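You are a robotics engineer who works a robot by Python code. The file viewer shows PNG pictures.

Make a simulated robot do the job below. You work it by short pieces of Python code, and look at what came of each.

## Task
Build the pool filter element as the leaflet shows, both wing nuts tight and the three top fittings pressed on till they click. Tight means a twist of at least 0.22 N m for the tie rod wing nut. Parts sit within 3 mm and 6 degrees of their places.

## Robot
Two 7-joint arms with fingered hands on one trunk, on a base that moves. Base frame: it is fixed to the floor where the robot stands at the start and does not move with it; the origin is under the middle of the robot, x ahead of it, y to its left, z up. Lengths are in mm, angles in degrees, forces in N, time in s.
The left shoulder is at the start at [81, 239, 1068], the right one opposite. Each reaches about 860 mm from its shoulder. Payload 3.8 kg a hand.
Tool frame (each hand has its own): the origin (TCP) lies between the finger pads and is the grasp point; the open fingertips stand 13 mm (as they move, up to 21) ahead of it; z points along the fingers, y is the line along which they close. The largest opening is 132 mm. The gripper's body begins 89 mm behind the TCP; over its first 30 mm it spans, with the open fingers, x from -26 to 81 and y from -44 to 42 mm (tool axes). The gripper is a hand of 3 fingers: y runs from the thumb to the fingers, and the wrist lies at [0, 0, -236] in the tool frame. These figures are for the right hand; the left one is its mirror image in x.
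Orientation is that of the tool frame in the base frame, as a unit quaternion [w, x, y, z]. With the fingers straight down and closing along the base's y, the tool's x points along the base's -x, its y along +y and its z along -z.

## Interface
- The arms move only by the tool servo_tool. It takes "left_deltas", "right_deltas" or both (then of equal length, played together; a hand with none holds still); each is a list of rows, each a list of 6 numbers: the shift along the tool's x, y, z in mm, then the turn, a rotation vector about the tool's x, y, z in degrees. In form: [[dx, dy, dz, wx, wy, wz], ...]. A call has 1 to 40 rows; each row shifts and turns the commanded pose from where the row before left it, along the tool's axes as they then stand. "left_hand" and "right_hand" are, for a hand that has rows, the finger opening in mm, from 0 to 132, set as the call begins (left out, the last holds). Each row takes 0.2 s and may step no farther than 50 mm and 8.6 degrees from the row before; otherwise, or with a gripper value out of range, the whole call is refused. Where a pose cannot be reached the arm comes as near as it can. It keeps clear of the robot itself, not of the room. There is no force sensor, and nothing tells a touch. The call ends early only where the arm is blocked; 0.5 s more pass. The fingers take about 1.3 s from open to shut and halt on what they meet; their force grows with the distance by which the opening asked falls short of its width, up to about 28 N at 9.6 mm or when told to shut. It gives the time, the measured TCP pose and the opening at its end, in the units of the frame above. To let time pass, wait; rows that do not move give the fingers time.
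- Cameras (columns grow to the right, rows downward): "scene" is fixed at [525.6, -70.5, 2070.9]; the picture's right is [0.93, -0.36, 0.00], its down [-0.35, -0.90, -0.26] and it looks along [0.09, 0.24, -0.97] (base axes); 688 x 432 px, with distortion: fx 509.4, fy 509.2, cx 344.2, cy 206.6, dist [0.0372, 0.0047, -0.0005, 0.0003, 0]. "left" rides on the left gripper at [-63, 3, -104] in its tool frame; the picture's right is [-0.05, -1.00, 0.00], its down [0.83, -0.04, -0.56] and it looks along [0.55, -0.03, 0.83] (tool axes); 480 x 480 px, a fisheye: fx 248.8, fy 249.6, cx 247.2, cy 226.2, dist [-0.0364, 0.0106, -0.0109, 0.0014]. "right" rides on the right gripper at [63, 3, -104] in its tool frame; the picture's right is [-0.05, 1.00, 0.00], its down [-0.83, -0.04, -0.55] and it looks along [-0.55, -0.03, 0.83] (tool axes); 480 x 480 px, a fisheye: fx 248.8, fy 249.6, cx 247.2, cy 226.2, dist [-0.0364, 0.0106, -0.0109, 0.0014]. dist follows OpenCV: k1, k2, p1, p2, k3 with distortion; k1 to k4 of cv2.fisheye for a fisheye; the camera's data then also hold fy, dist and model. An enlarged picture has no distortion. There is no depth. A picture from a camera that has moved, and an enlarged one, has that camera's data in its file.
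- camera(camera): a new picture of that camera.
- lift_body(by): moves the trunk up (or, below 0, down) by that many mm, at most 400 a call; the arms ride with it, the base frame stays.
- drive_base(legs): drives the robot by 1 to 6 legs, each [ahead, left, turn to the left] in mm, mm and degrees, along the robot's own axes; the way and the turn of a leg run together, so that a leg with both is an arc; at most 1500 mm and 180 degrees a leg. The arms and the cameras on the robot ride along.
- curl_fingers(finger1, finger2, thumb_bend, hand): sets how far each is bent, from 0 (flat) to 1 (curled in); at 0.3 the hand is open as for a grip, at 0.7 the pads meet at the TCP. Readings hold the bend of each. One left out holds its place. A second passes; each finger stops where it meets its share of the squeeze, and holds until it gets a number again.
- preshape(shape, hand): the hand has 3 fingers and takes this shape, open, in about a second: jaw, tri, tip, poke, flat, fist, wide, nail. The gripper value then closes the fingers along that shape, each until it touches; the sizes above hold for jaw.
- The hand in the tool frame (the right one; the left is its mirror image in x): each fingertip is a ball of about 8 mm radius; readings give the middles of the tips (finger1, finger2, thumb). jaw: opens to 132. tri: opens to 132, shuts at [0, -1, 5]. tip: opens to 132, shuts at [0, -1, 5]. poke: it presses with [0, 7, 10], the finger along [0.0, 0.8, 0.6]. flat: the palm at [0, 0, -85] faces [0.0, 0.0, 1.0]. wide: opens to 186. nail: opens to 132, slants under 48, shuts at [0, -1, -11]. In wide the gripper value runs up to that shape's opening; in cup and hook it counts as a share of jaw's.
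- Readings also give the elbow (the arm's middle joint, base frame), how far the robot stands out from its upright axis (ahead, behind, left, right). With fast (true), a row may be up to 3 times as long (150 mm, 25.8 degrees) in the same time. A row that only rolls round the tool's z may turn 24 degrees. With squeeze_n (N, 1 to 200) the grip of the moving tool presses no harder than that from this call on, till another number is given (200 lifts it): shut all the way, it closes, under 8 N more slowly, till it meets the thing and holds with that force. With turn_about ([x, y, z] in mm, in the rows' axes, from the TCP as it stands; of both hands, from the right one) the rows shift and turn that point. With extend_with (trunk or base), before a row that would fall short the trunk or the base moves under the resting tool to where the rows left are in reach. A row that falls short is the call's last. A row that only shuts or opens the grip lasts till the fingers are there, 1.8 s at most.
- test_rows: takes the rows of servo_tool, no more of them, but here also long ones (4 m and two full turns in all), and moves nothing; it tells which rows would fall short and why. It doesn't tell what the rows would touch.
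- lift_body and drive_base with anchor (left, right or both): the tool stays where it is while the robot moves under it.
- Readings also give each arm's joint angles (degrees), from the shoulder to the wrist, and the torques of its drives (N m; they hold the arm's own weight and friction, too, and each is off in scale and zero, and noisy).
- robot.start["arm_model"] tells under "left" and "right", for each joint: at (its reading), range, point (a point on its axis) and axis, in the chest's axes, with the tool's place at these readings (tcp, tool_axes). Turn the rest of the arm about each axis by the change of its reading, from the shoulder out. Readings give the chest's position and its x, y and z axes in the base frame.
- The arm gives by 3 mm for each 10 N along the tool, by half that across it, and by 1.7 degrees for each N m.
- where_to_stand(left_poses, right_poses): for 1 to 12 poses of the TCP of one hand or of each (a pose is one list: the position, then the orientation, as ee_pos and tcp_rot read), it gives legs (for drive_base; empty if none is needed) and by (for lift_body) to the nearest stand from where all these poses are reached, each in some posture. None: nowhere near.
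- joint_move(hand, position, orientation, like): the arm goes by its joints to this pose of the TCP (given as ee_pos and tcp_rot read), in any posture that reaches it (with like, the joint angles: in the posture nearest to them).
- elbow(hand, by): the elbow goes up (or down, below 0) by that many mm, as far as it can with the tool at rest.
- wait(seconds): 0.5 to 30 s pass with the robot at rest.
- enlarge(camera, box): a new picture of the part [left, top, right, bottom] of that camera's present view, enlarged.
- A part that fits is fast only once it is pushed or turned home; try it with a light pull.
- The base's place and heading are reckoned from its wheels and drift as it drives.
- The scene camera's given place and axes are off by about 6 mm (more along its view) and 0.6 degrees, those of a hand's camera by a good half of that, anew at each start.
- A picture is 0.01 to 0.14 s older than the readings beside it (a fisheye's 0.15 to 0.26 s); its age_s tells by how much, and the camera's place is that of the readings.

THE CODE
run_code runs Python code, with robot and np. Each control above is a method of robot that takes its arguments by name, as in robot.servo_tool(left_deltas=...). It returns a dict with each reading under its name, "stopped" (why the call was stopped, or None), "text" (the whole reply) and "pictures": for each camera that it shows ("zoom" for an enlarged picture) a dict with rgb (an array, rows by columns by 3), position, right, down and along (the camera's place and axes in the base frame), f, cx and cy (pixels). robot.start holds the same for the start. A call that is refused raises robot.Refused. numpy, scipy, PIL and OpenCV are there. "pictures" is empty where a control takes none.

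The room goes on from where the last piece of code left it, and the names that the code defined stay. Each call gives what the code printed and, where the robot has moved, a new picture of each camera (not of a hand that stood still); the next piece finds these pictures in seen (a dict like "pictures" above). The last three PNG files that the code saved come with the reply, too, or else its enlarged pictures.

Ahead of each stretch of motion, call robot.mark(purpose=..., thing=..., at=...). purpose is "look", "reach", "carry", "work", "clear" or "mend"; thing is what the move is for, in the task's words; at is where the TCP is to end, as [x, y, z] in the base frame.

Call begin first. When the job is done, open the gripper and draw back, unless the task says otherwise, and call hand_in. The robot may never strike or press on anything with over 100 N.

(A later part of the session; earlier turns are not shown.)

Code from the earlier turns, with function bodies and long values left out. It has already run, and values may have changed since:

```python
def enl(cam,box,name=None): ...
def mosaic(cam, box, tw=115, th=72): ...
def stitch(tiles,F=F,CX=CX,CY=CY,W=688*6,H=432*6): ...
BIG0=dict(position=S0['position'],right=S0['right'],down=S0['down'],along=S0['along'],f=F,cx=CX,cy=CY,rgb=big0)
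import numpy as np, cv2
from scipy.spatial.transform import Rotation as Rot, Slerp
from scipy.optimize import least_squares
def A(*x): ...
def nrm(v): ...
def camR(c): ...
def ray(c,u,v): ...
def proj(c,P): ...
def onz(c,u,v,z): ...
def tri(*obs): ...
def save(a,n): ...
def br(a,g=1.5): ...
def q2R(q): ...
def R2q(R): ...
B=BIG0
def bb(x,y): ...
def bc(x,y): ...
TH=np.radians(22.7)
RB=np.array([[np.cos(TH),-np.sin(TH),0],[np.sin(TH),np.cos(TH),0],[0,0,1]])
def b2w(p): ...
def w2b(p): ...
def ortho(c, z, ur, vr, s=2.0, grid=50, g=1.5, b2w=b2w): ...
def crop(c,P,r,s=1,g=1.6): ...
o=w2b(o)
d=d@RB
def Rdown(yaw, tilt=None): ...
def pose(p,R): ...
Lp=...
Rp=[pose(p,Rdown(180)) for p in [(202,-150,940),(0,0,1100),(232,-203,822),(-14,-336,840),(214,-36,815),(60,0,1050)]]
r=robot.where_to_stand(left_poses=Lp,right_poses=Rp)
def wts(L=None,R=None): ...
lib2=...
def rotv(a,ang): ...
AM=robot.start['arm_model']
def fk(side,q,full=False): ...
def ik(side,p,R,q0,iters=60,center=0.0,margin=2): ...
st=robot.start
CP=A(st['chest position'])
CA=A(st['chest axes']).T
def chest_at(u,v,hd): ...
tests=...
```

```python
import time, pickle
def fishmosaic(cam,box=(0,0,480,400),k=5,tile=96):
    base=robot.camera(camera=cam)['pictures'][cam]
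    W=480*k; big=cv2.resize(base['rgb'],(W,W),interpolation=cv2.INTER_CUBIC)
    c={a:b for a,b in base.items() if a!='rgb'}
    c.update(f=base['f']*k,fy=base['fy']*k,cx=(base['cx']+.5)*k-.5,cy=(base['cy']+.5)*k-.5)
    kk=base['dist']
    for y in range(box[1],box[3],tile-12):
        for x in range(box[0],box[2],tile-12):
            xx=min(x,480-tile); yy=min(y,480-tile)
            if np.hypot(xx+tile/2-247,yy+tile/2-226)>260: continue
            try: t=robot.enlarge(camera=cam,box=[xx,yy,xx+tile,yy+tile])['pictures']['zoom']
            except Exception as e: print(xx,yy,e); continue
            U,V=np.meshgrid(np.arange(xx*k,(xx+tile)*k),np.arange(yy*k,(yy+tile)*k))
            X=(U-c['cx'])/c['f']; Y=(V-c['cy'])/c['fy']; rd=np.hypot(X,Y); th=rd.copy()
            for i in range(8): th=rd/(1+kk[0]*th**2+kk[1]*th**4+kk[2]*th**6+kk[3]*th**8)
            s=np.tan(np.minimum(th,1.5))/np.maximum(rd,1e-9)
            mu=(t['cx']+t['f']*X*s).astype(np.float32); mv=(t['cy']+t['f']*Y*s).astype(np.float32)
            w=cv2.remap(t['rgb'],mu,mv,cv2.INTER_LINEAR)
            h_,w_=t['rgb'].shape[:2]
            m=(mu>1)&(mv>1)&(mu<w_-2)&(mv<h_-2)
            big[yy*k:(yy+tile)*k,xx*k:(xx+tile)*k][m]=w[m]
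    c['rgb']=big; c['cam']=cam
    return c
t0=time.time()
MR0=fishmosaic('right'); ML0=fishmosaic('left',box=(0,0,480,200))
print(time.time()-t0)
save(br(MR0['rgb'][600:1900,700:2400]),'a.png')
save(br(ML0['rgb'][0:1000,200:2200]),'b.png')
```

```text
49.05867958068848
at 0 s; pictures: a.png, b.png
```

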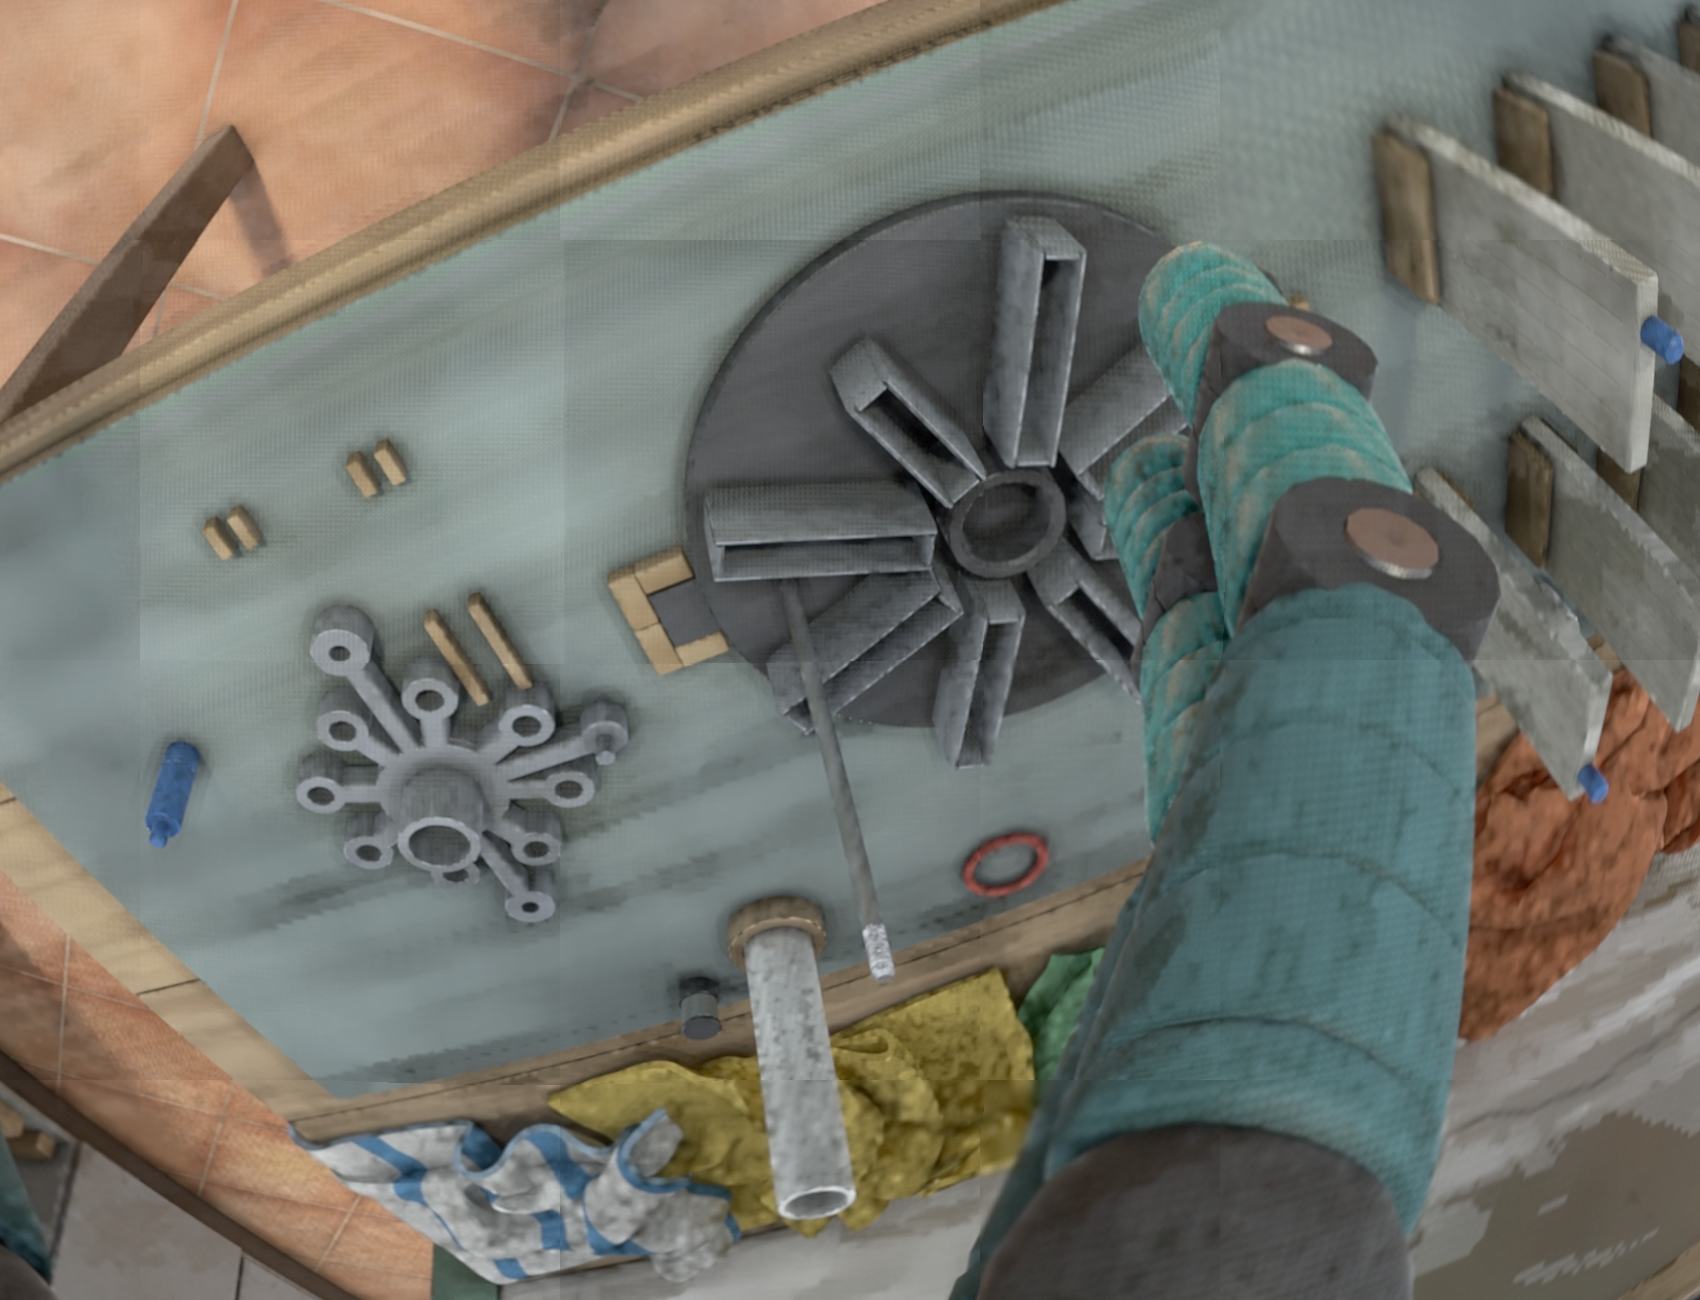

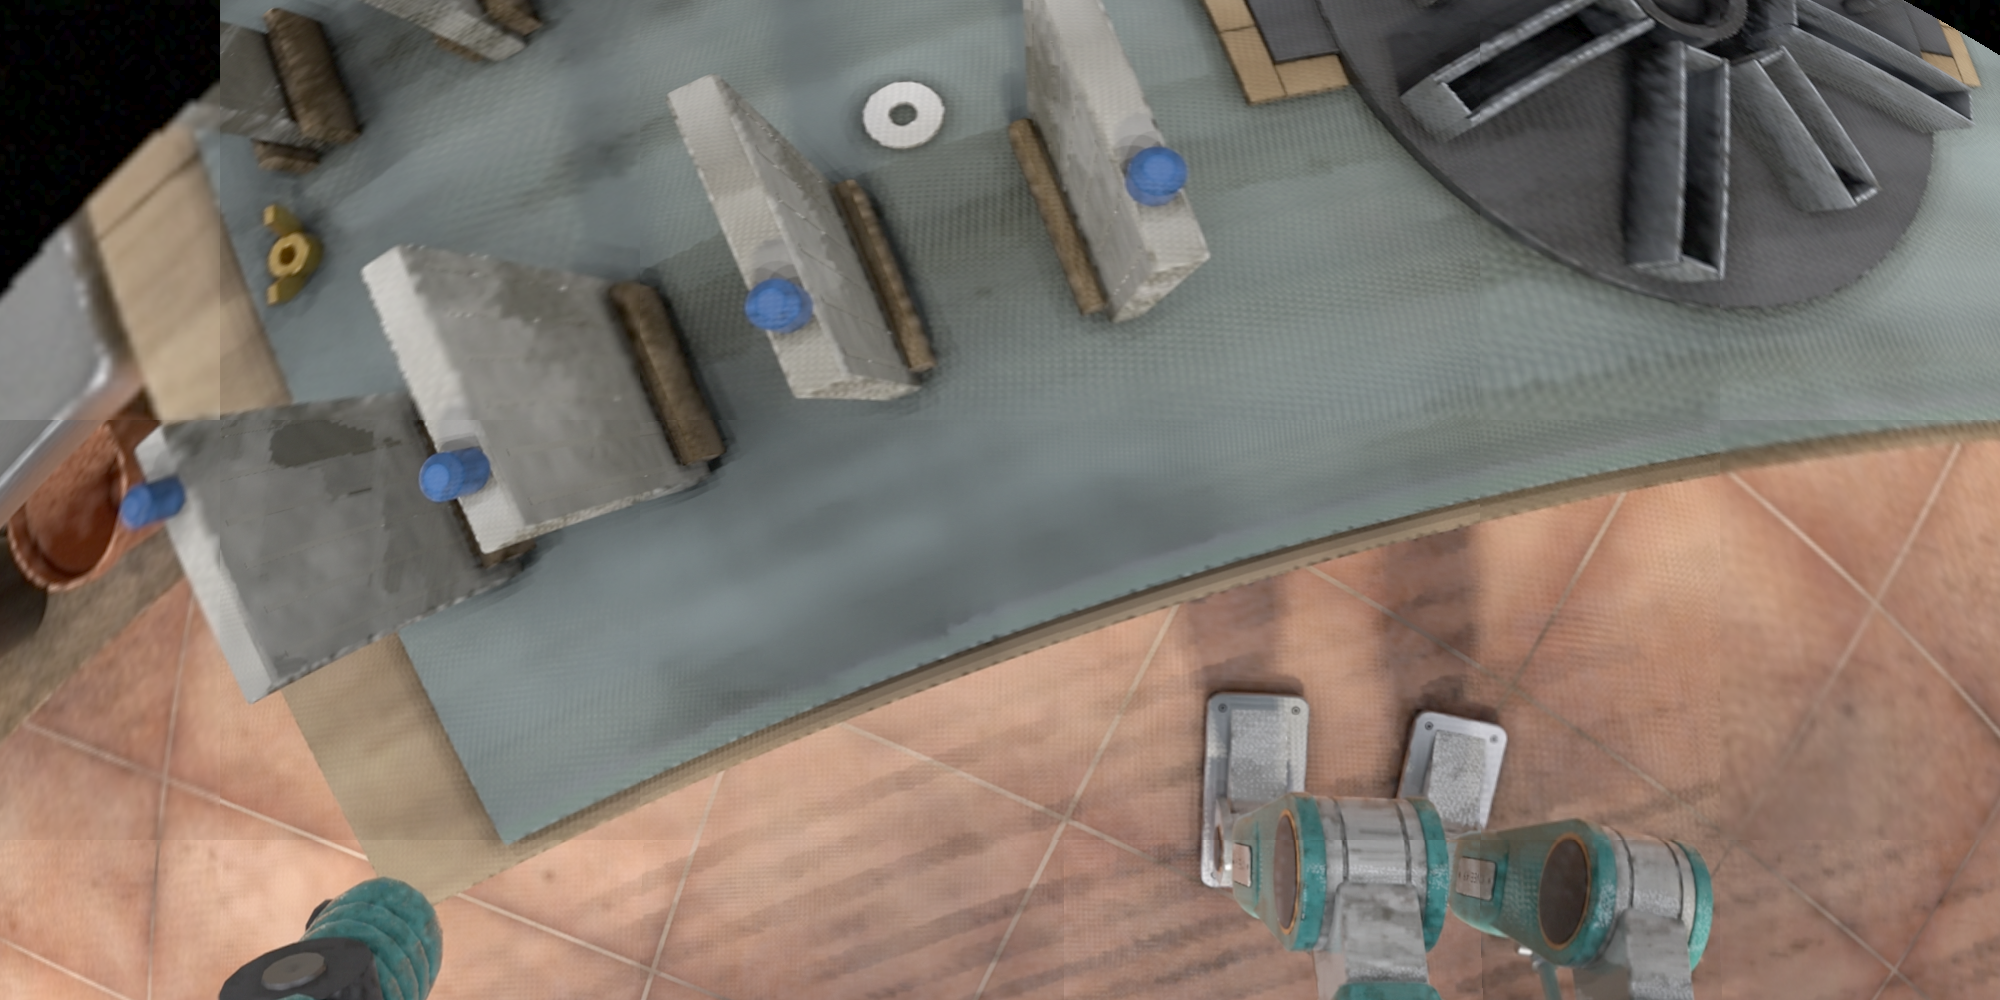

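```python
x0,y0,h0=st['robot x, y, heading']
tgt=b2w([-405,15,0]); th=np.radians(22.7-h0)
d=rotv([0,0,1],-np.radians(h0))@(tgt-A(x0,y0,0))
V=np.array([[np.sin(th),-(1-np.cos(th))],[1-np.cos(th),np.sin(th)]])/th
al=np.linalg.solve(V,d[:2]); print(tgt,al)
robot.mark(purpose='reach',thing='centre pipe',at=[float(x) for x in b2w([-31,18,1072])])
r=robot.drive_base(legs=[[float(al[0]),float(al[1]),float(np.degrees(th))]])
print(r['text']); LAST=r
```

```text
[158.38   7.55   0.  ] [160.52 -21.15]
time: 1.9
left_ee_pos: [318.2, 419.7, 1061.6]
left_tcp_rot: [0.0, -0.194, 0.981, 0.0]
left_grip_width: 131.9
left_shape: jaw
left_bend: [0.3, 0.3, 0.3]
left_fingertips: [[-11.8, 73.8, 4.6], [12.7, 74.0, 5.0], [0.2, -74.9, 3.6]]
left_joint angles: [67.9, 122.7, -6.2, 127.5, -45.5, 99.2, -42.6]
left_joint torques: [3.22, 7.79, 4.28, -3.83, -0.05, 0.04, -0.04]
left_elbow: [43.9, 523.3, 1227.8]
right_ee_pos: [504.8, 150.3, 1072.5]
right_tcp_rot: [0.0, -0.192, 0.981, 0.0]
right_grip_width: 131.9
right_shape: jaw
right_bend: [0.3, 0.3, 0.3]
right_fingertips: [[11.8, 73.9, 5.1], [-12.9, 74.7, 4.7], [-0.4, -75.0, 3.7]]
right_joint angles: [127.6, 39.4, -50.3, 103.8, 112.7, -113.1, 10.7]
right_joint torques: [11.16, 2.67, 7.64, -1.44, 0.03, -0.06, -0.27]
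right_elbow: [624.9, -90.1, 1182.0]
trunk travel left (down, up): [-375.0, 107.0]
robot x, y, heading: [162.6, 9.9, 22.2]
stands out: [462.0, 280.0, 598.0, 333.0]
chest position: [197.8, 25.6, 1074.1]
chest axes: [[0.8262, 0.3381, -0.4507], [-0.3788, 0.9255, 0.0], [0.4171, 0.1707, 0.8927]]
at 2 s; pictures: scene, right, left
```

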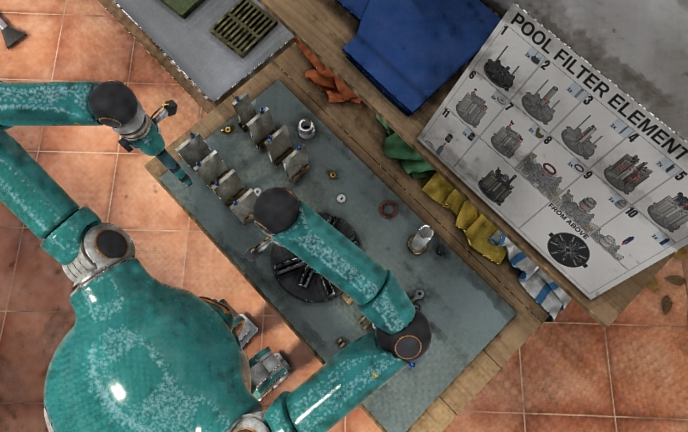

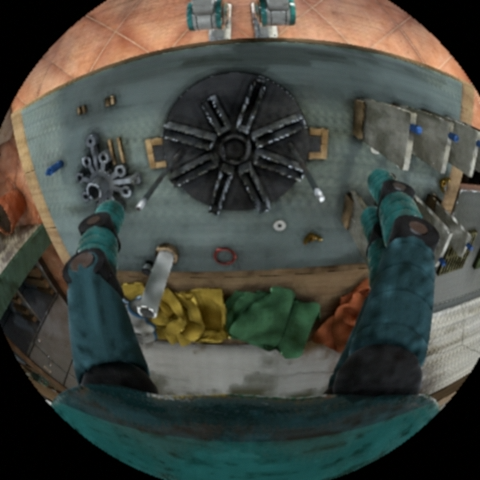

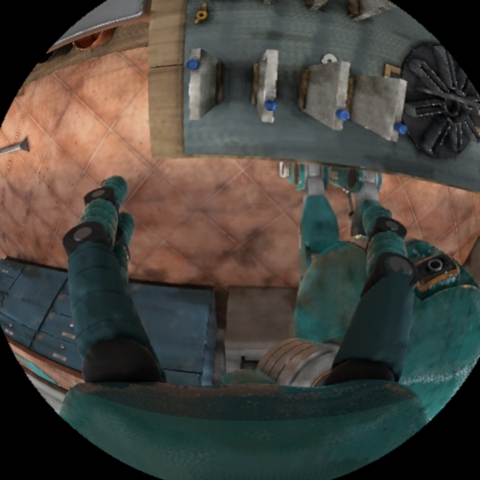

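```python
MR1=fishmosaic('right',box=(0,40,480,400)); ML1=fishmosaic('left',box=(140,0,480,170))
save(br(MR1['rgb'][300:1700,100:1700]),'a.png')
save(br(MR1['rgb'][300:1700,1400:2400]),'b.png')
save(br(ML1['rgb'][0:900,700:2400]),'c.png')
```

```text
at 2 s; pictures: a.png, b.png, c.png
```

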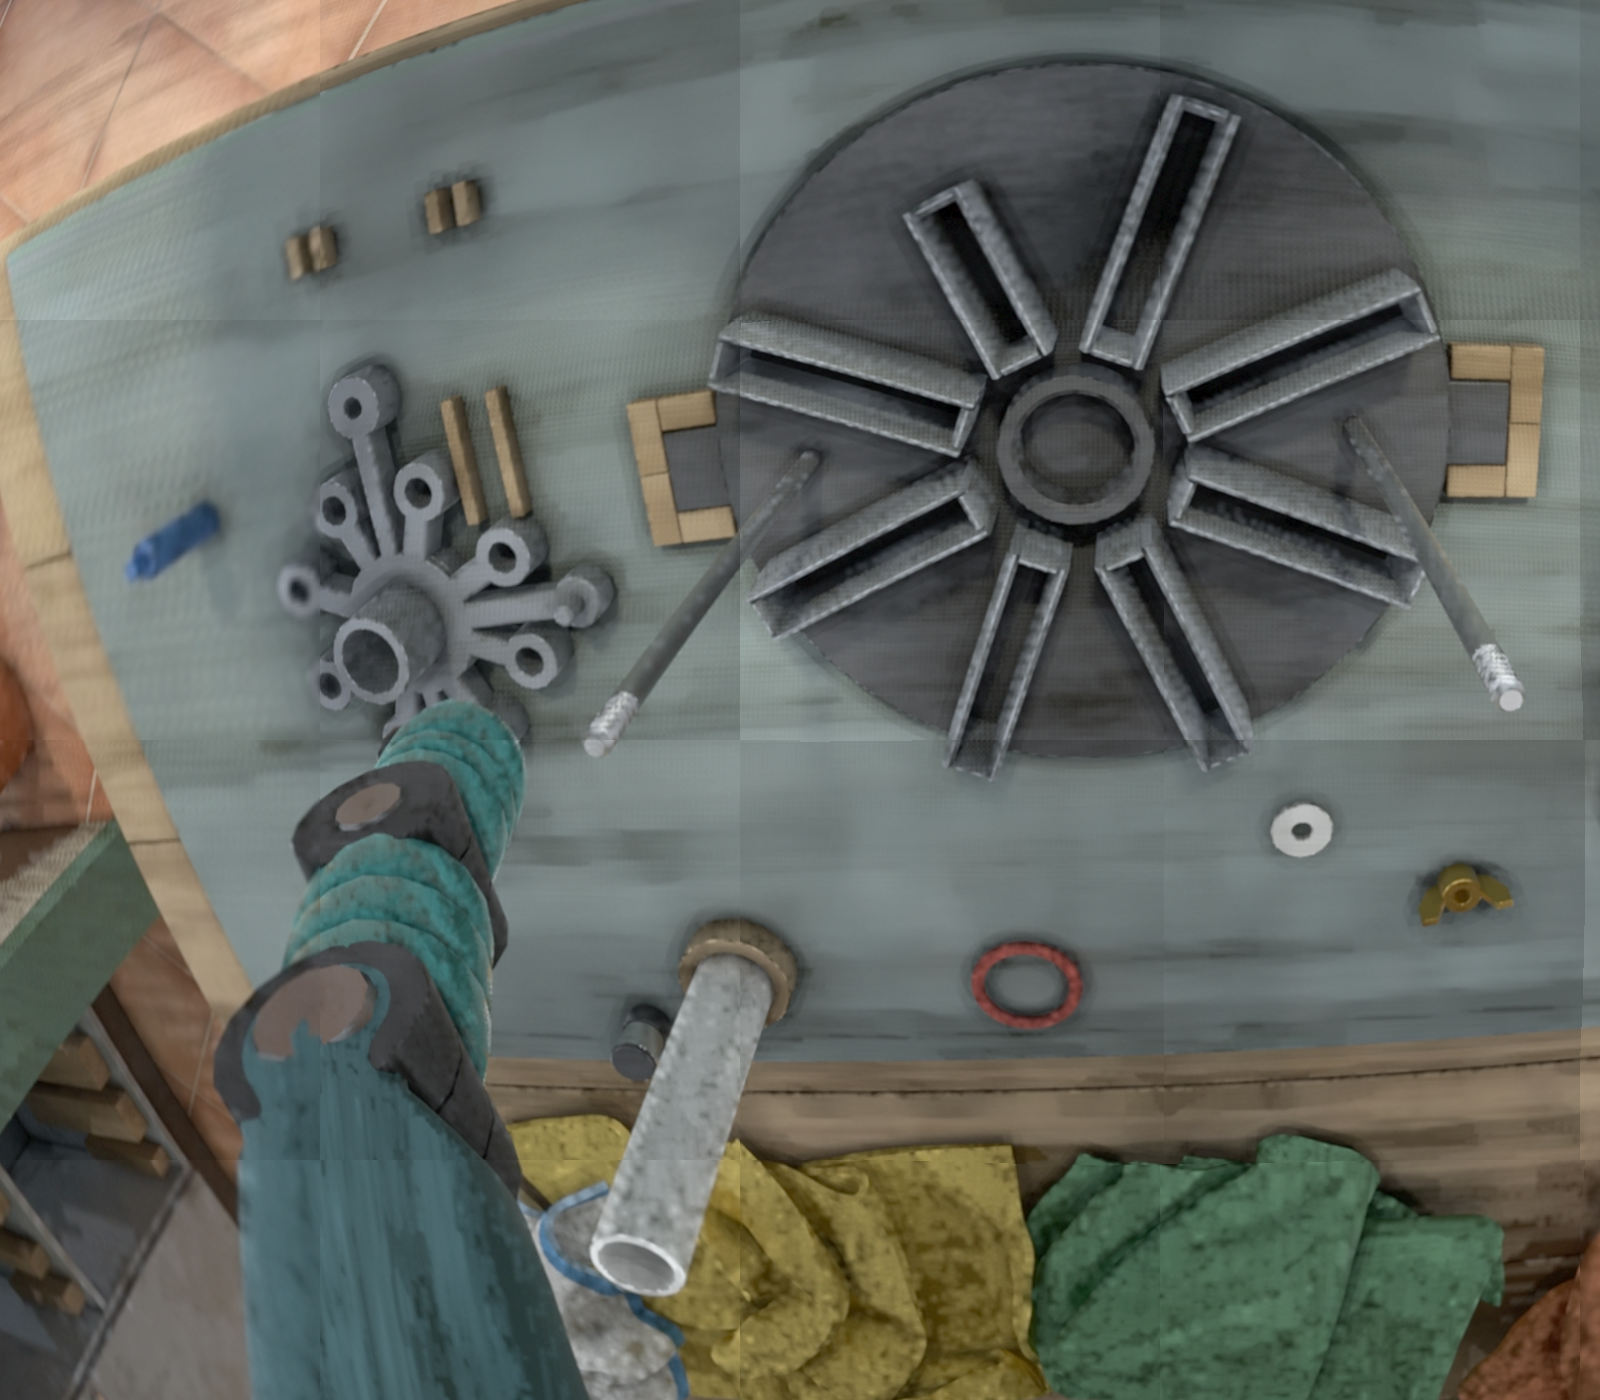

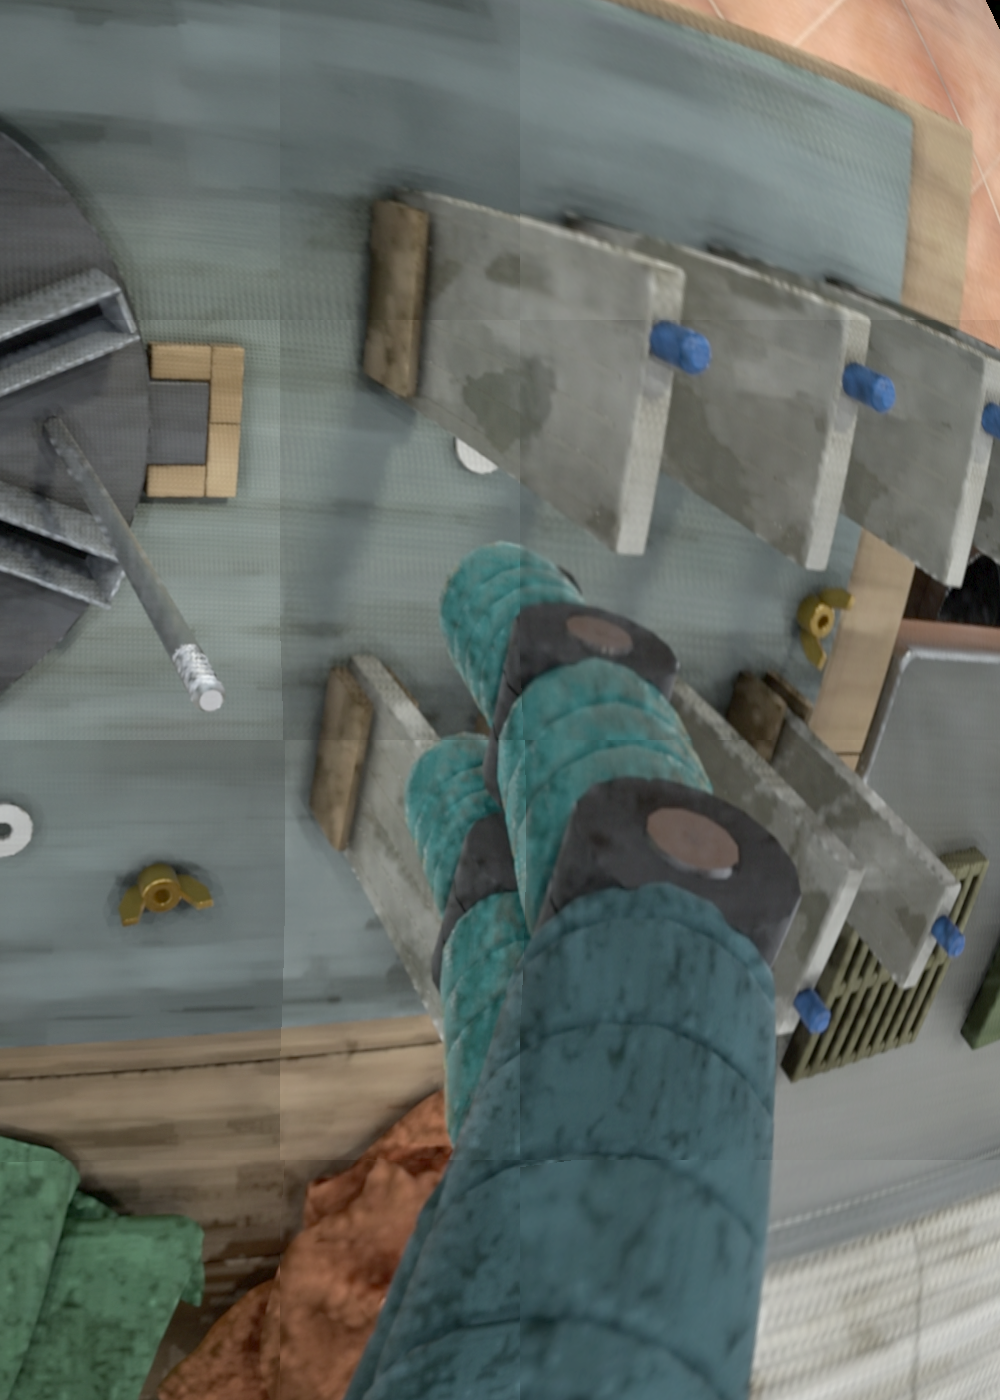

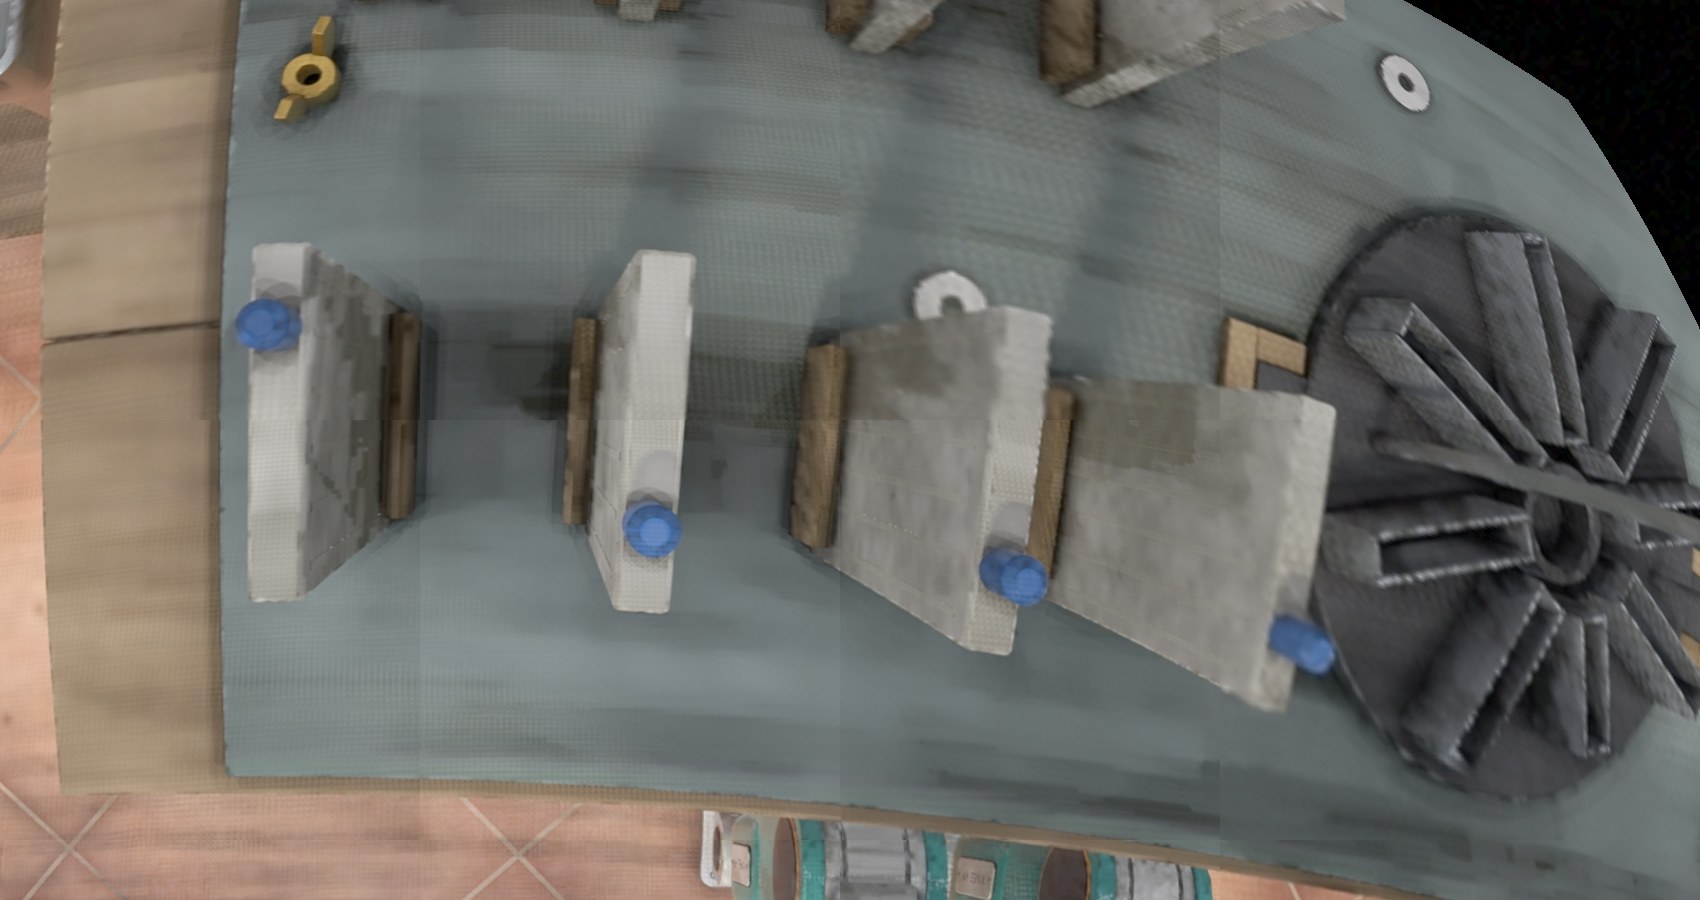

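```python
lib3=r'''
VIEWS={}; OBS=[]; CONS=[]
def addview(name,c,cam,epoch=1):
    VIEWS[name]=dict(c=c,cam=cam,epoch=epoch)
def addobs(view,lm,u,v,sig=None,c=None):
    c=c or VIEWS[view]['c']
    o,d=ray(c,u,v); dc=camR(c).T@d
    if sig is None: sig=0.0007 if VIEWS[view]['cam']=='scene' else 0.0016
    OBS[:]=[o_ for o_ in OBS if not (o_[0]==view and o_[1]==lm)]
    OBS.append((view,lm,dc,sig))
CAL=dict(scene=np.zeros(6),left=np.zeros(6),right=np.zeros(6),drift=np.zeros(3)); VN={}; LM={}
def corr_pose(c,cam,epoch,cal=None,vn=None):
    cal=cal or CAL
    R=camR(c); p=np.array(c['position'],float); d=cal[cam]
    if vn is not None: d=d+vn
    p=p+R@d[:3]; R=R@Rot.from_rotvec(np.radians(d[3:])).as_matrix()
    if epoch==0 or cam=='scene':
        dr=cal['drift']; Rz=rotv([0,0,1],np.radians(dr[2])); c0=np.array([160.,10,0])
        p=Rz@(p-c0)+c0+np.array([dr[0],dr[1],0]); R=Rz@R
    return p,R
def fix(c,cam,epoch=1,vn=None):
    p,R=corr_pose(c,cam,epoch,vn=vn); o=dict(c); o.update(position=p,right=R[:,0],down=R[:,1],along=R[:,2]); return o
def fixv(name):
    V=VIEWS[name]; return fix(V['c'],V['cam'],V['epoch'],VN.get(name))
def ba(verbose=True,vs=(0.3,0.06)):
    cnt={}
    for o in OBS: cnt[o[1]]=cnt.get(o[1],0)+1
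    lms=[k for k in cnt if cnt[k]>=2]; obs=[o for o in OBS if cnt[o[1]]>=2]
    vws=[v for v in VIEWS if VIEWS[v]['cam']!='scene']
    for k in lms:
        if k not in LM:
            M=np.zeros((3,3)); b=np.zeros(3)
            for v,l,dc,s in obs:
                if l==k:
                    p,R=corr_pose(VIEWS[v]['c'],VIEWS[v]['cam'],VIEWS[v]['epoch']); d=R@dc; Q=np.eye(3)-np.outer(d,d); M+=Q; b+=Q@p
            LM[k]=np.linalg.solve(M,b)
    x0=np.r_[CAL['scene'],CAL['left'],CAL['right'],CAL['drift'],np.concatenate([VN.get(v,np.zeros(6)) for v in vws]),np.concatenate([LM[k] for k in lms])]
    li=np.array([lms.index(o[1]) for o in obs]); allv=list(VIEWS); vi=np.array([allv.index(o[0]) for o in obs])
    DC=np.array([o[2] for o in obs]); SG=np.array([o[3] for o in obs])
    E1=np.cross(DC,[0,1,0]); E1/=np.linalg.norm(E1,axis=1)[:,None]; E2=np.cross(DC,E1)
    def un(x):
        cal=dict(scene=x[:6],left=x[6:12],right=x[12:18],drift=x[18:21]); n=21+6*len(vws)
        return cal,{v:x[21+6*i:27+6*i] for i,v in enumerate(vws)},x[n:].reshape(-1,3)
    def res(x,raw=False):
        cal,vn,L=un(x)
        ps=[corr_pose(VIEWS[v]['c'],VIEWS[v]['cam'],VIEWS[v]['epoch'],cal,vn.get(v)) for v in allv]
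        P=np.array([p[0] for p in ps])[vi]; R=np.array([p[1] for p in ps])[vi]
        q=np.einsum('ni,nij->nj',L[li]-P,R); dist=np.linalg.norm(q,axis=1); q=q/dist[:,None]
        e=np.stack([(q*E1).sum(1),(q*E2).sum(1)],1)
        if raw: return e,dist
        r=[(e/SG[:,None]).ravel(),cal['scene']/A(5,5,9,.5,.5,.5),cal['left']/A(2.5,2.5,2.5,.3,.3,.3),cal['right']/A(2.5,2.5,2.5,.3,.3,.3),cal['drift']/A(5,5,1)]
        r+=[vn[v]/A(*[vs[0]]*3,*[vs[1]]*3) for v in vws]
        Ld=dict(zip(lms,L))
        for f in CONS: r.append(np.atleast_1d(f(Ld)))
        return np.concatenate(r)
    s=least_squares(res,x0,loss='soft_l1',f_scale=2.0)
    cal,vn,L=un(s.x); CAL.update({k:v.copy() for k,v in cal.items()}); VN.update(vn); LM.update(dict(zip(lms,L)))
    e,dist=res(s.x,True); cov=np.linalg.inv(s.jac.T@s.jac); sd=np.sqrt(np.diag(cov))
    if verbose:
        print('cost',s.cost,len(obs))
        for i,k in enumerate(['scene','left','right']): print(k,CAL[k],'+-',sd[6*i:6*i+6])
        print('drift',CAL['drift'],sd[18:21])
        for o,ee,dd in zip(obs,e,dist):
            if np.linalg.norm(ee)/o[3]>2.5: print('  out',o[0],o[1],ee*dd)
        n=21+6*len(vws)
        if verbose>1:
            for i,k in enumerate(lms): print(k,w2b(LM[k]),sd[n+3*i:n+3*i+3])
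'''
open('lib3.py','w').write(lib3); exec(lib3)
addview('B',BIG0,'scene',0); addview('R0',MR0,'right',0); addview('L0',ML0,'left',0); addview('R1',MR1,'right',1); addview('L1',ML1,'left',1)
off=dict(bb=('B',1000,450),bc=('B',1550,1150),r0=('R0',700,600),l0=('L0',200,0),ra=('R1',100,300),rb=('R1',1400,300),l1=('L1',700,0))
raw=dict(
rodR=dict(bc=(481,467),r0=(882,975),ra=(595,746)),
rodL=dict(bc=(176,146),ra=(1511,700)),
socket=dict(bc=(349,380),r0=(1007,524),ra=(1077,450)),
oring=dict(bc=(780,107),r0=(1005,865),ra=(1027,985)),
washer2=dict(bc=(498,40),ra=(1301,830),l1=(1406,83)),
washer1=dict(bb=(545,700),l0=(903,114),l1=(950,305)),
nut1=dict(bb=(368,327),l0=(286,256),l1=(309,75),rb=(822,621)),
nut2=dict(bb=(997,598),ra=(1461,895)),
pipe=dict(bc=(1007,243),r0=(817,1201),ra=(638,1265)),
blue=dict(bc=(921,1034),r0=(158,842),ra=(131,573)),
neck=dict(bc=(832,748),r0=(439,843),ra=(370,658)),
mholeN=dict(bc=(680,895),r0=(338,653),ra=(352,407)),
mholeF=dict(bc=(967,611),r0=(530,907)),
mvent=dict(bc=(703,620),r0=(605,759),ra=(563,616)),
jRN=dict(bc=(542,676),r0=(608,575),ra=(627,405)),
jRF=dict(bc=(628,593),r0=(662,675),ra=(654,546)),
jLN=dict(bc=(85,189),ra=(1544,347),l0=(1250,102)),
jLF=dict(bc=(169,113),ra=(1536,496),l1=(1231,318)),
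A4=dict(bb=(407,764),r0=(1672,346),l0=(1158,170),rb=(696,354),l1=(1322,656)),
A3=dict(bb=(297,646),l0=(773,305),rb=(883,394),l1=(1027,581)),
A2=dict(bb=(189,530),l0=(437,476),l1=(654,531)),
A1=dict(bb=(152,360),l0=(131,512),l1=(260,324)),
B1=dict(bb=(422,138),rb=(957,942)),
B2=dict(bb=(573,208),rb=(821,1020)),
B4=dict(bb=(793,430),r0=(1599,792)),
matNL=dict(l0=(505,843),l1=(229,774),rb=(913,120)),
cap=dict(bc=(1102,347),r0=(701,1023),ra=(634,1060)),
)
for lm,d in raw.items():
    for k,(x,y) in d.items():
        v,ox,oy=off[k]; addobs(v,lm,x+ox,y+oy)
CONS[:]=[lambda L:[(L[k][2]-L['A4'][2])/0.3 for k in ('A3','A2','A1','B1','B2','B4')],
 lambda L:[(L[k][2]-L['jRN'][2])/0.3 for k in ('jRF','jLN','jLF')],
 lambda L:[(L['rodR'][2]-L['rodL'][2])/0.2,(L['washer1'][2]-L['washer2'][2])/0.2,(L['nut1'][2]-L['nut2'][2])/0.3,(L['mholeN'][2]-L['mholeF'][2])/0.3],
 lambda L:((L['rodR']+L['rodL'])/2-L['socket'])[:2]/0.3,
 lambda L:((L['mholeN']+L['mholeF'])/2-L['neck'])[:2]/0.3]
ba(2)
```

```text
cost 16.860048323501417 79
scene [ 0.41 -1.89  2.76 -0.05  0.02 -0.07] +- [3.51 3.26 6.64 0.15 0.17 0.21]
left [-0.46  0.64  0.11  0.12  0.06  0.11] +- [2.08 1.85 1.83 0.18 0.16 0.19]
right [-0.59  0.38  0.45 -0.12 -0.15  0.01] +- [2.04 1.83 1.81 0.13 0.15 0.17]
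drift [ 2.87 -1.5  -0.61] [1.18 1.44 0.1 ]
rodR [  2.67 -87.   992.69] [2.29 2.41 2.42]
rodL [  4.58  74.26 992.71] [1.95 1.93 2.43]
socket [  3.55  -6.34 835.84] [2.12 2.11 3.44]
oring [216.64 -45.45 811.35] [3.43 2.38 3.76]
washer2 [151.9   59.52 809.64] [2.77 2.11 3.59]
washer1 [  9.26 222.89 809.63] [2.06 2.02 3.59]
nut1 [ 66.   401.37 819.9 ] [2.2  2.88 3.65]
nut2 [177.92 118.1  819.88] [2.83 2.23 3.65]
pipe [ 203.28 -159.11  958.8 ] [3.4  2.66 2.71]
blue [ -15.43 -342.61  860.39] [3.08 3.93 3.32]
neck [  36.88 -245.61  852.24] [2.95 3.25 3.29]
mholeN [ -43.59 -244.42  825.3 ] [2.68 3.38 3.45]
mholeF [ 117.43 -246.78  825.3 ] [3.36 3.2  3.45]
mvent [  38.01 -175.16  836.2 ] [2.81 2.88 3.48]
jRN [ -22.64 -145.48  814.66] [2.52 2.81 3.41]
jRF [  26.25 -146.12  814.74] [2.69 2.76 3.41]
jLN [-19.29 133.71 814.66] [2.03 1.93 3.41]
jLF [ 28.7  133.46 814.64] [2.13 1.96 3.41]
A4 [-57.03 188.75 962.05] [1.83 1.83 2.49]
A3 [-56.27 253.01 961.92] [1.86 1.89 2.5 ]
A2 [-55.31 317.34 962.06] [1.93 2.05 2.51]
A1 [-21.18 381.09 962.14] [1.99 2.38 2.51]
B1 [116.17 379.57 962.  ] [2.22 2.84 2.51]
B2 [139.2  315.35 962.03] [2.26 2.6  2.51]
B4 [137.97 186.21 962.06] [2.37 2.18 2.51]
matNL [-146.17  424.42  811.61] [2.62 2.61 3.9 ]
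cap [ 233.81 -211.09  831.62] [3.92 2.96 3.58]
at 2 s; pictures: none, as the robot has not moved
```

```python
MOUNT={}
MS={'left':[],'right':[]}
def addmount(r):
    for s in MS:
        if s in r['pictures']:
            c=r['pictures'][s]; Rt=q2R(r[s+'_tcp_rot']); p=A(r[s+'_ee_pos'])
            MS[s].append((Rt.T@(c['position']-p),Rt.T@camR(c)))
    for s in MS:
        MOUNT[s]=(np.mean([m[0] for m in MS[s]],0),Rot.from_matrix(np.array([m[1] for m in MS[s]])).mean().as_matrix())
addmount(st); addmount(LAST)
for s in MS:
    for m in MS[s]: print(s,m[0],np.round(Rot.from_matrix(m[1]).as_rotvec(degrees=True),2).tolist())
def tool_of(c,s):
    # tool pose from the (uncorrected) camera data
    Rt=camR(c)@MOUNT[s][1].T; return c['position']-Rt@MOUNT[s][0],Rt
def circle(C,r,n=(0,0,1),N=72):
    n=nrm(n); a=nrm(np.cross(n,[1,0.1,0.03])); b=np.cross(n,a); t=np.linspace(0,2*np.pi,N+1)[:,None]
    return np.asarray(C,float)+r*(np.cos(t)*a+np.sin(t)*b)
def draw(im,c,P,col=(255,255,0),s=1.0,off=(0,0)):
    uv=(proj(c,np.atleast_2d(P))-A(off)+0.5)*s-0.5
    if not np.all(np.abs(uv)<1e5): return
    if len(uv)==1: cv2.drawMarker(im,(int(round(uv[0,0])),int(round(uv[0,1]))),col,cv2.MARKER_CROSS,12,1)
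    else: cv2.polylines(im,[np.round(uv*16).astype(np.int32)],False,col,1,cv2.LINE_AA,4)
def ball(c,C,r):
    d=C-c['position']; L=np.linalg.norm(d); return circle(C-d/L*r*r/L,r*np.sqrt(1-r*r/L/L),d)
ims=[]
for s,M in (('right',MR1),('left',ML1)):
    pt,Rt=tool_of(M,s); row=[]
    for tip in LAST[s+'_fingertips']:
        C=pt+Rt@A(tip); u,v=proj(robot.start['pictures'][s]|{k:M[k] for k in ('position','right','down','along')},C)
        z=robot.enlarge(camera=s,box=[int(u-30),int(v-30),int(u+30),int(v+30)])['pictures']['zoom']
        im=br(z['rgb']).copy(); draw(im,z,ball(z,C,8)); draw(im,z,C); row.append(im)
    ims.append(np.hstack(row))
save(np.vstack(ims),'a.png')
```

```text
left [ -63.5    3.6 -104.2] [-25.94, 27.28, -89.99]
right [  64.      2.37 -103.2 ] [-25.9, -27.15, 90.0]
at 2 s; pictures: a.png
```

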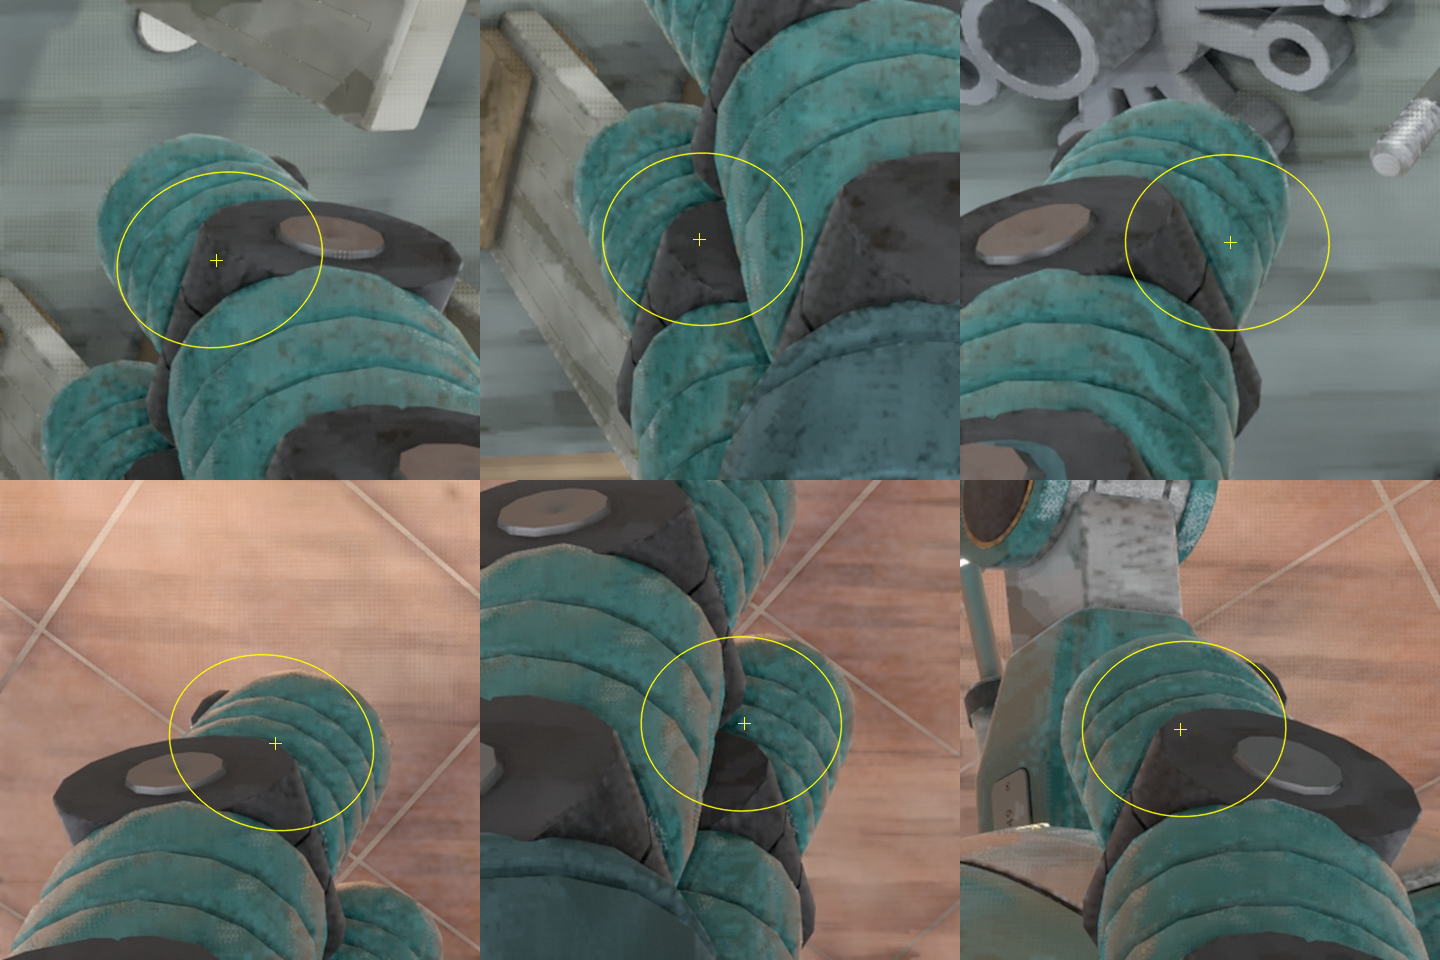

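```python
r=robot.camera(camera='right'); print(r.keys()); print(r['text'])
for s,M in (('right',MR1),('left',ML1)):
    Rt=q2R(LAST[s+'_tcp_rot']); p=A(LAST[s+'_ee_pos'])
    print(s,Rt.T@(M['position']-p),Rot.from_matrix(Rt.T@camR(M)).as_rotvec(degrees=True))
    MS[s].append((Rt.T@(M['position']-p),Rt.T@camR(M)))
print(LAST['pictures'].keys(), LAST['left_tcp_rot'])
print(seen.keys())
```

```text
dict_keys(['stopped', 'text', 'taken', 'pictures'])
taken
right [  63.61    4.19 -101.5 ] [-26.01 -27.14  90.03]
left [ -63.04    3.14 -102.8 ] [-25.98  27.25 -89.84]
dict_keys([]) [0.0, -0.194, 0.981, 0.0]
dict_keys(['scene', 'right', 'left'])
at 2 s; pictures: none, as the robot has not moved
```

```python
for s,M0,M1 in (('right',MR0,MR1),('left',ML0,ML1)):
    print(s,M0['position'],M1['position'],st[s+'_ee_pos'],LAST[s+'_ee_pos'])
    print(np.round(camR(M0)[2],4).tolist(),np.round(camR(M1)[2],4).tolist())
    dR=camR(M1)@camR(M0).T; print(np.round(Rot.from_matrix(dR).as_rotvec(degrees=True),3).tolist())
print(np.linalg.norm(MR0['position']-ML0['position']),np.linalg.norm(MR1['position']-ML1['position']))
print(np.linalg.norm(A(st['left_ee_pos'])-st['right_ee_pos']),np.linalg.norm(A(LAST['left_ee_pos'])-LAST['right_ee_pos']))
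r=robot.test_rows(right_deltas=[[0,0,0,0,0,0]]); print(r.keys()); print(r['text'])
```

```text
right [ 307.8    2.7 1174.9] [ 444.3  130.2 1174. ] [371.8, 0.2, 1071.7] [504.8, 150.3, 1072.5]
[0.0011, 0.554, -0.8325] [0.0027, 0.5548, -0.832]
[0.101, -0.042, 22.242]
left [ 364.3  323.  1165.6] [ 375.3  446.6 1164.4] [300.8, 319.4, 1061.4] [318.2, 419.7, 1061.6]
[-0.0003, 0.5556, -0.8315] [-0.0004, 0.5558, -0.8313]
[0.001, 0.013, 22.222]
325.3779802014881 323.9785795388331
327.1631550159645 327.894388485073
dict_keys(['stopped', 'text', 'every row is in reach', 'right fingertips at the last pose, as now bent (base frame)', 'pictures'])
every row is in reach
right fingertips at the last pose, as now bent (base frame): [[465.0, 215.0, 1067.0], [487.0, 224.0, 1067.0], [532.0, 81.0, 1068.0]]
at 2 s; pictures: scene
```

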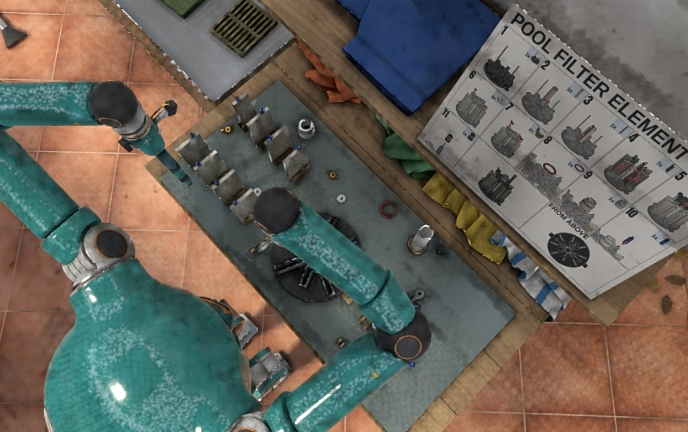

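```python
def addmount2(r,pics):
    for s in MS:
        if s in pics:
            c=pics[s]; Rt=q2R(r[s+'_tcp_rot']); p=A(r[s+'_ee_pos'])
            MS[s].append((Rt.T@(c['position']-p),Rt.T@camR(c)))
    for s in MS:
        nomp=A(63 if s=='right' else -63,3,-104); n=len(MS[s])
        MOUNT[s]=((np.sum([m[0] for m in MS[s]],0)+nomp*7)/(n+7),Rot.from_matrix(np.array([m[1] for m in MS[s]])).mean().as_matrix())
# same zooms as before (nothing moved)
sil={('right',0):[(98,215),(104,185),(130,152),(160,138),(195,135),(230,143),(105,255)],
('right',1):[(577-480,190),(582-480,155),(605-480,122),(640-480,106),(670-480,103),(582-480,225)],
('right',2):[(x-960,y) for x,y in [(1075,140),(1120,112),(1170,99),(1215,106),(1255,130),(1282,170),(1288,205)]],
('left',0):[(x,y-480) for x,y in [(270,677),(310,672),(350,688),(378,718),(389,755),(383,795)]],
('left',1):[(x-480,y-480) for x,y in [(740,641),(790,640),(830,660),(852,700),(853,735),(842,775)]],
('left',2):[(x-960,y-480) for x,y in [(1062,735),(1066,705),(1090,670),(1130,645),(1180,637),(1220,648),(1068,770)]]}
SIL=[]
for s,M in (('right',MR1),('left',ML1)):
    pt,Rt=tool_of(M,s)
    for i,tip in enumerate(LAST[s+'_fingertips']):
        C=pt+Rt@A(tip); u,v=proj(robot.start['pictures'][s]|{k:M[k] for k in ('position','right','down','along')},C)
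        z=robot.enlarge(camera=s,box=[int(u-30),int(v-30),int(u+30),int(v+30)])['pictures']['zoom']
        sg=1 if s=='right' else -1
        nom=[A(12.3*sg,74.1,4.8),A(-12.3*sg,74.1,4.8),A(0,-74.9,3.7)][i]
        for x,y in sil[(s,i)]: SIL.append((s,nom,camR(z).T@ray(z,x,y)[1]))
addmount2(LAST,{})
print(MOUNT)
def camtool(s,d=None):
    d=CAL[s] if d is None else d
    p,R=MOUNT[s]; return p+R@d[:3],R@Rot.from_rotvec(np.radians(d[3:])).as_matrix()
def silres(dl,dr,ex):
    out=[]
    for s,C,dc in SIL:
        p,R=camtool(s,dl if s=='left' else dr); d=R@dc
        C=C+A(0,np.sign(C[1])*ex[1],ex[2])
        out.append(np.linalg.norm(np.cross(C-p,d))-(8+ex[0]))
    return A(out)
def f(x):
    return np.r_[silres(x[:6],x[6:12],x[12:])/0.25,x[:12]/np.tile([2.5,2.5,2.5,.3,.3,.3],2),x[12:]/A(1,1,1)]
s_=least_squares(f,np.zeros(15)); print(s_.x,s_.cost); print(np.sqrt(np.diag(np.linalg.inv(s_.jac.T@s_.jac)))); print(silres(s_.x[:6],s_.x[6:12],s_.x[12:]))
for s,d in (('left',s_.x[:6]),('right',s_.x[6:12])): print(s,camtool(s,d)[0])
```

```text
{'left': (array([ -63.06,    3.08, -103.89]), array([[-0.05,  0.83,  0.55],
       [-1.  , -0.04, -0.03],
       [ 0.  , -0.56,  0.83]])), 'right': (array([  63.18,    3.06, -103.63]), array([[-0.05, -0.83, -0.55],
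       [ 1.  , -0.04, -0.03],
       [-0.  , -0.55,  0.83]]))}
[ 0.41 -1.11 -7.3  -0.05 -0.3   0.25  1.28  2.41 -1.36 -0.04  0.44 -0.33  0.41  2.48  1.27] 50.13558113936216
[0.8  0.79 0.98 0.27 0.26 0.07 0.79 0.77 0.95 0.27 0.26 0.07 0.13 0.47 0.89]
[-0.04  0.37  0.53  0.17 -0.48 -1.12 -0.33 -0.55 -0.12  0.31  0.2   0.02 -0.36  0.66 -0.04 -0.01 -0.03 -0.05  0.07  0.36 -0.7  -0.01  0.15  0.06 -0.14 -0.02
 -0.05  0.3   0.36 -0.14 -0.4   0.14  0.05 -0.05 -0.23 -0.1   0.27  0.43  0.56]
left [ -68.06    2.92 -109.34]
right [  61.87    4.28 -106.11]
at 2 s; pictures: 184_zoom.png, 185_zoom.png, 186_zoom.png
```

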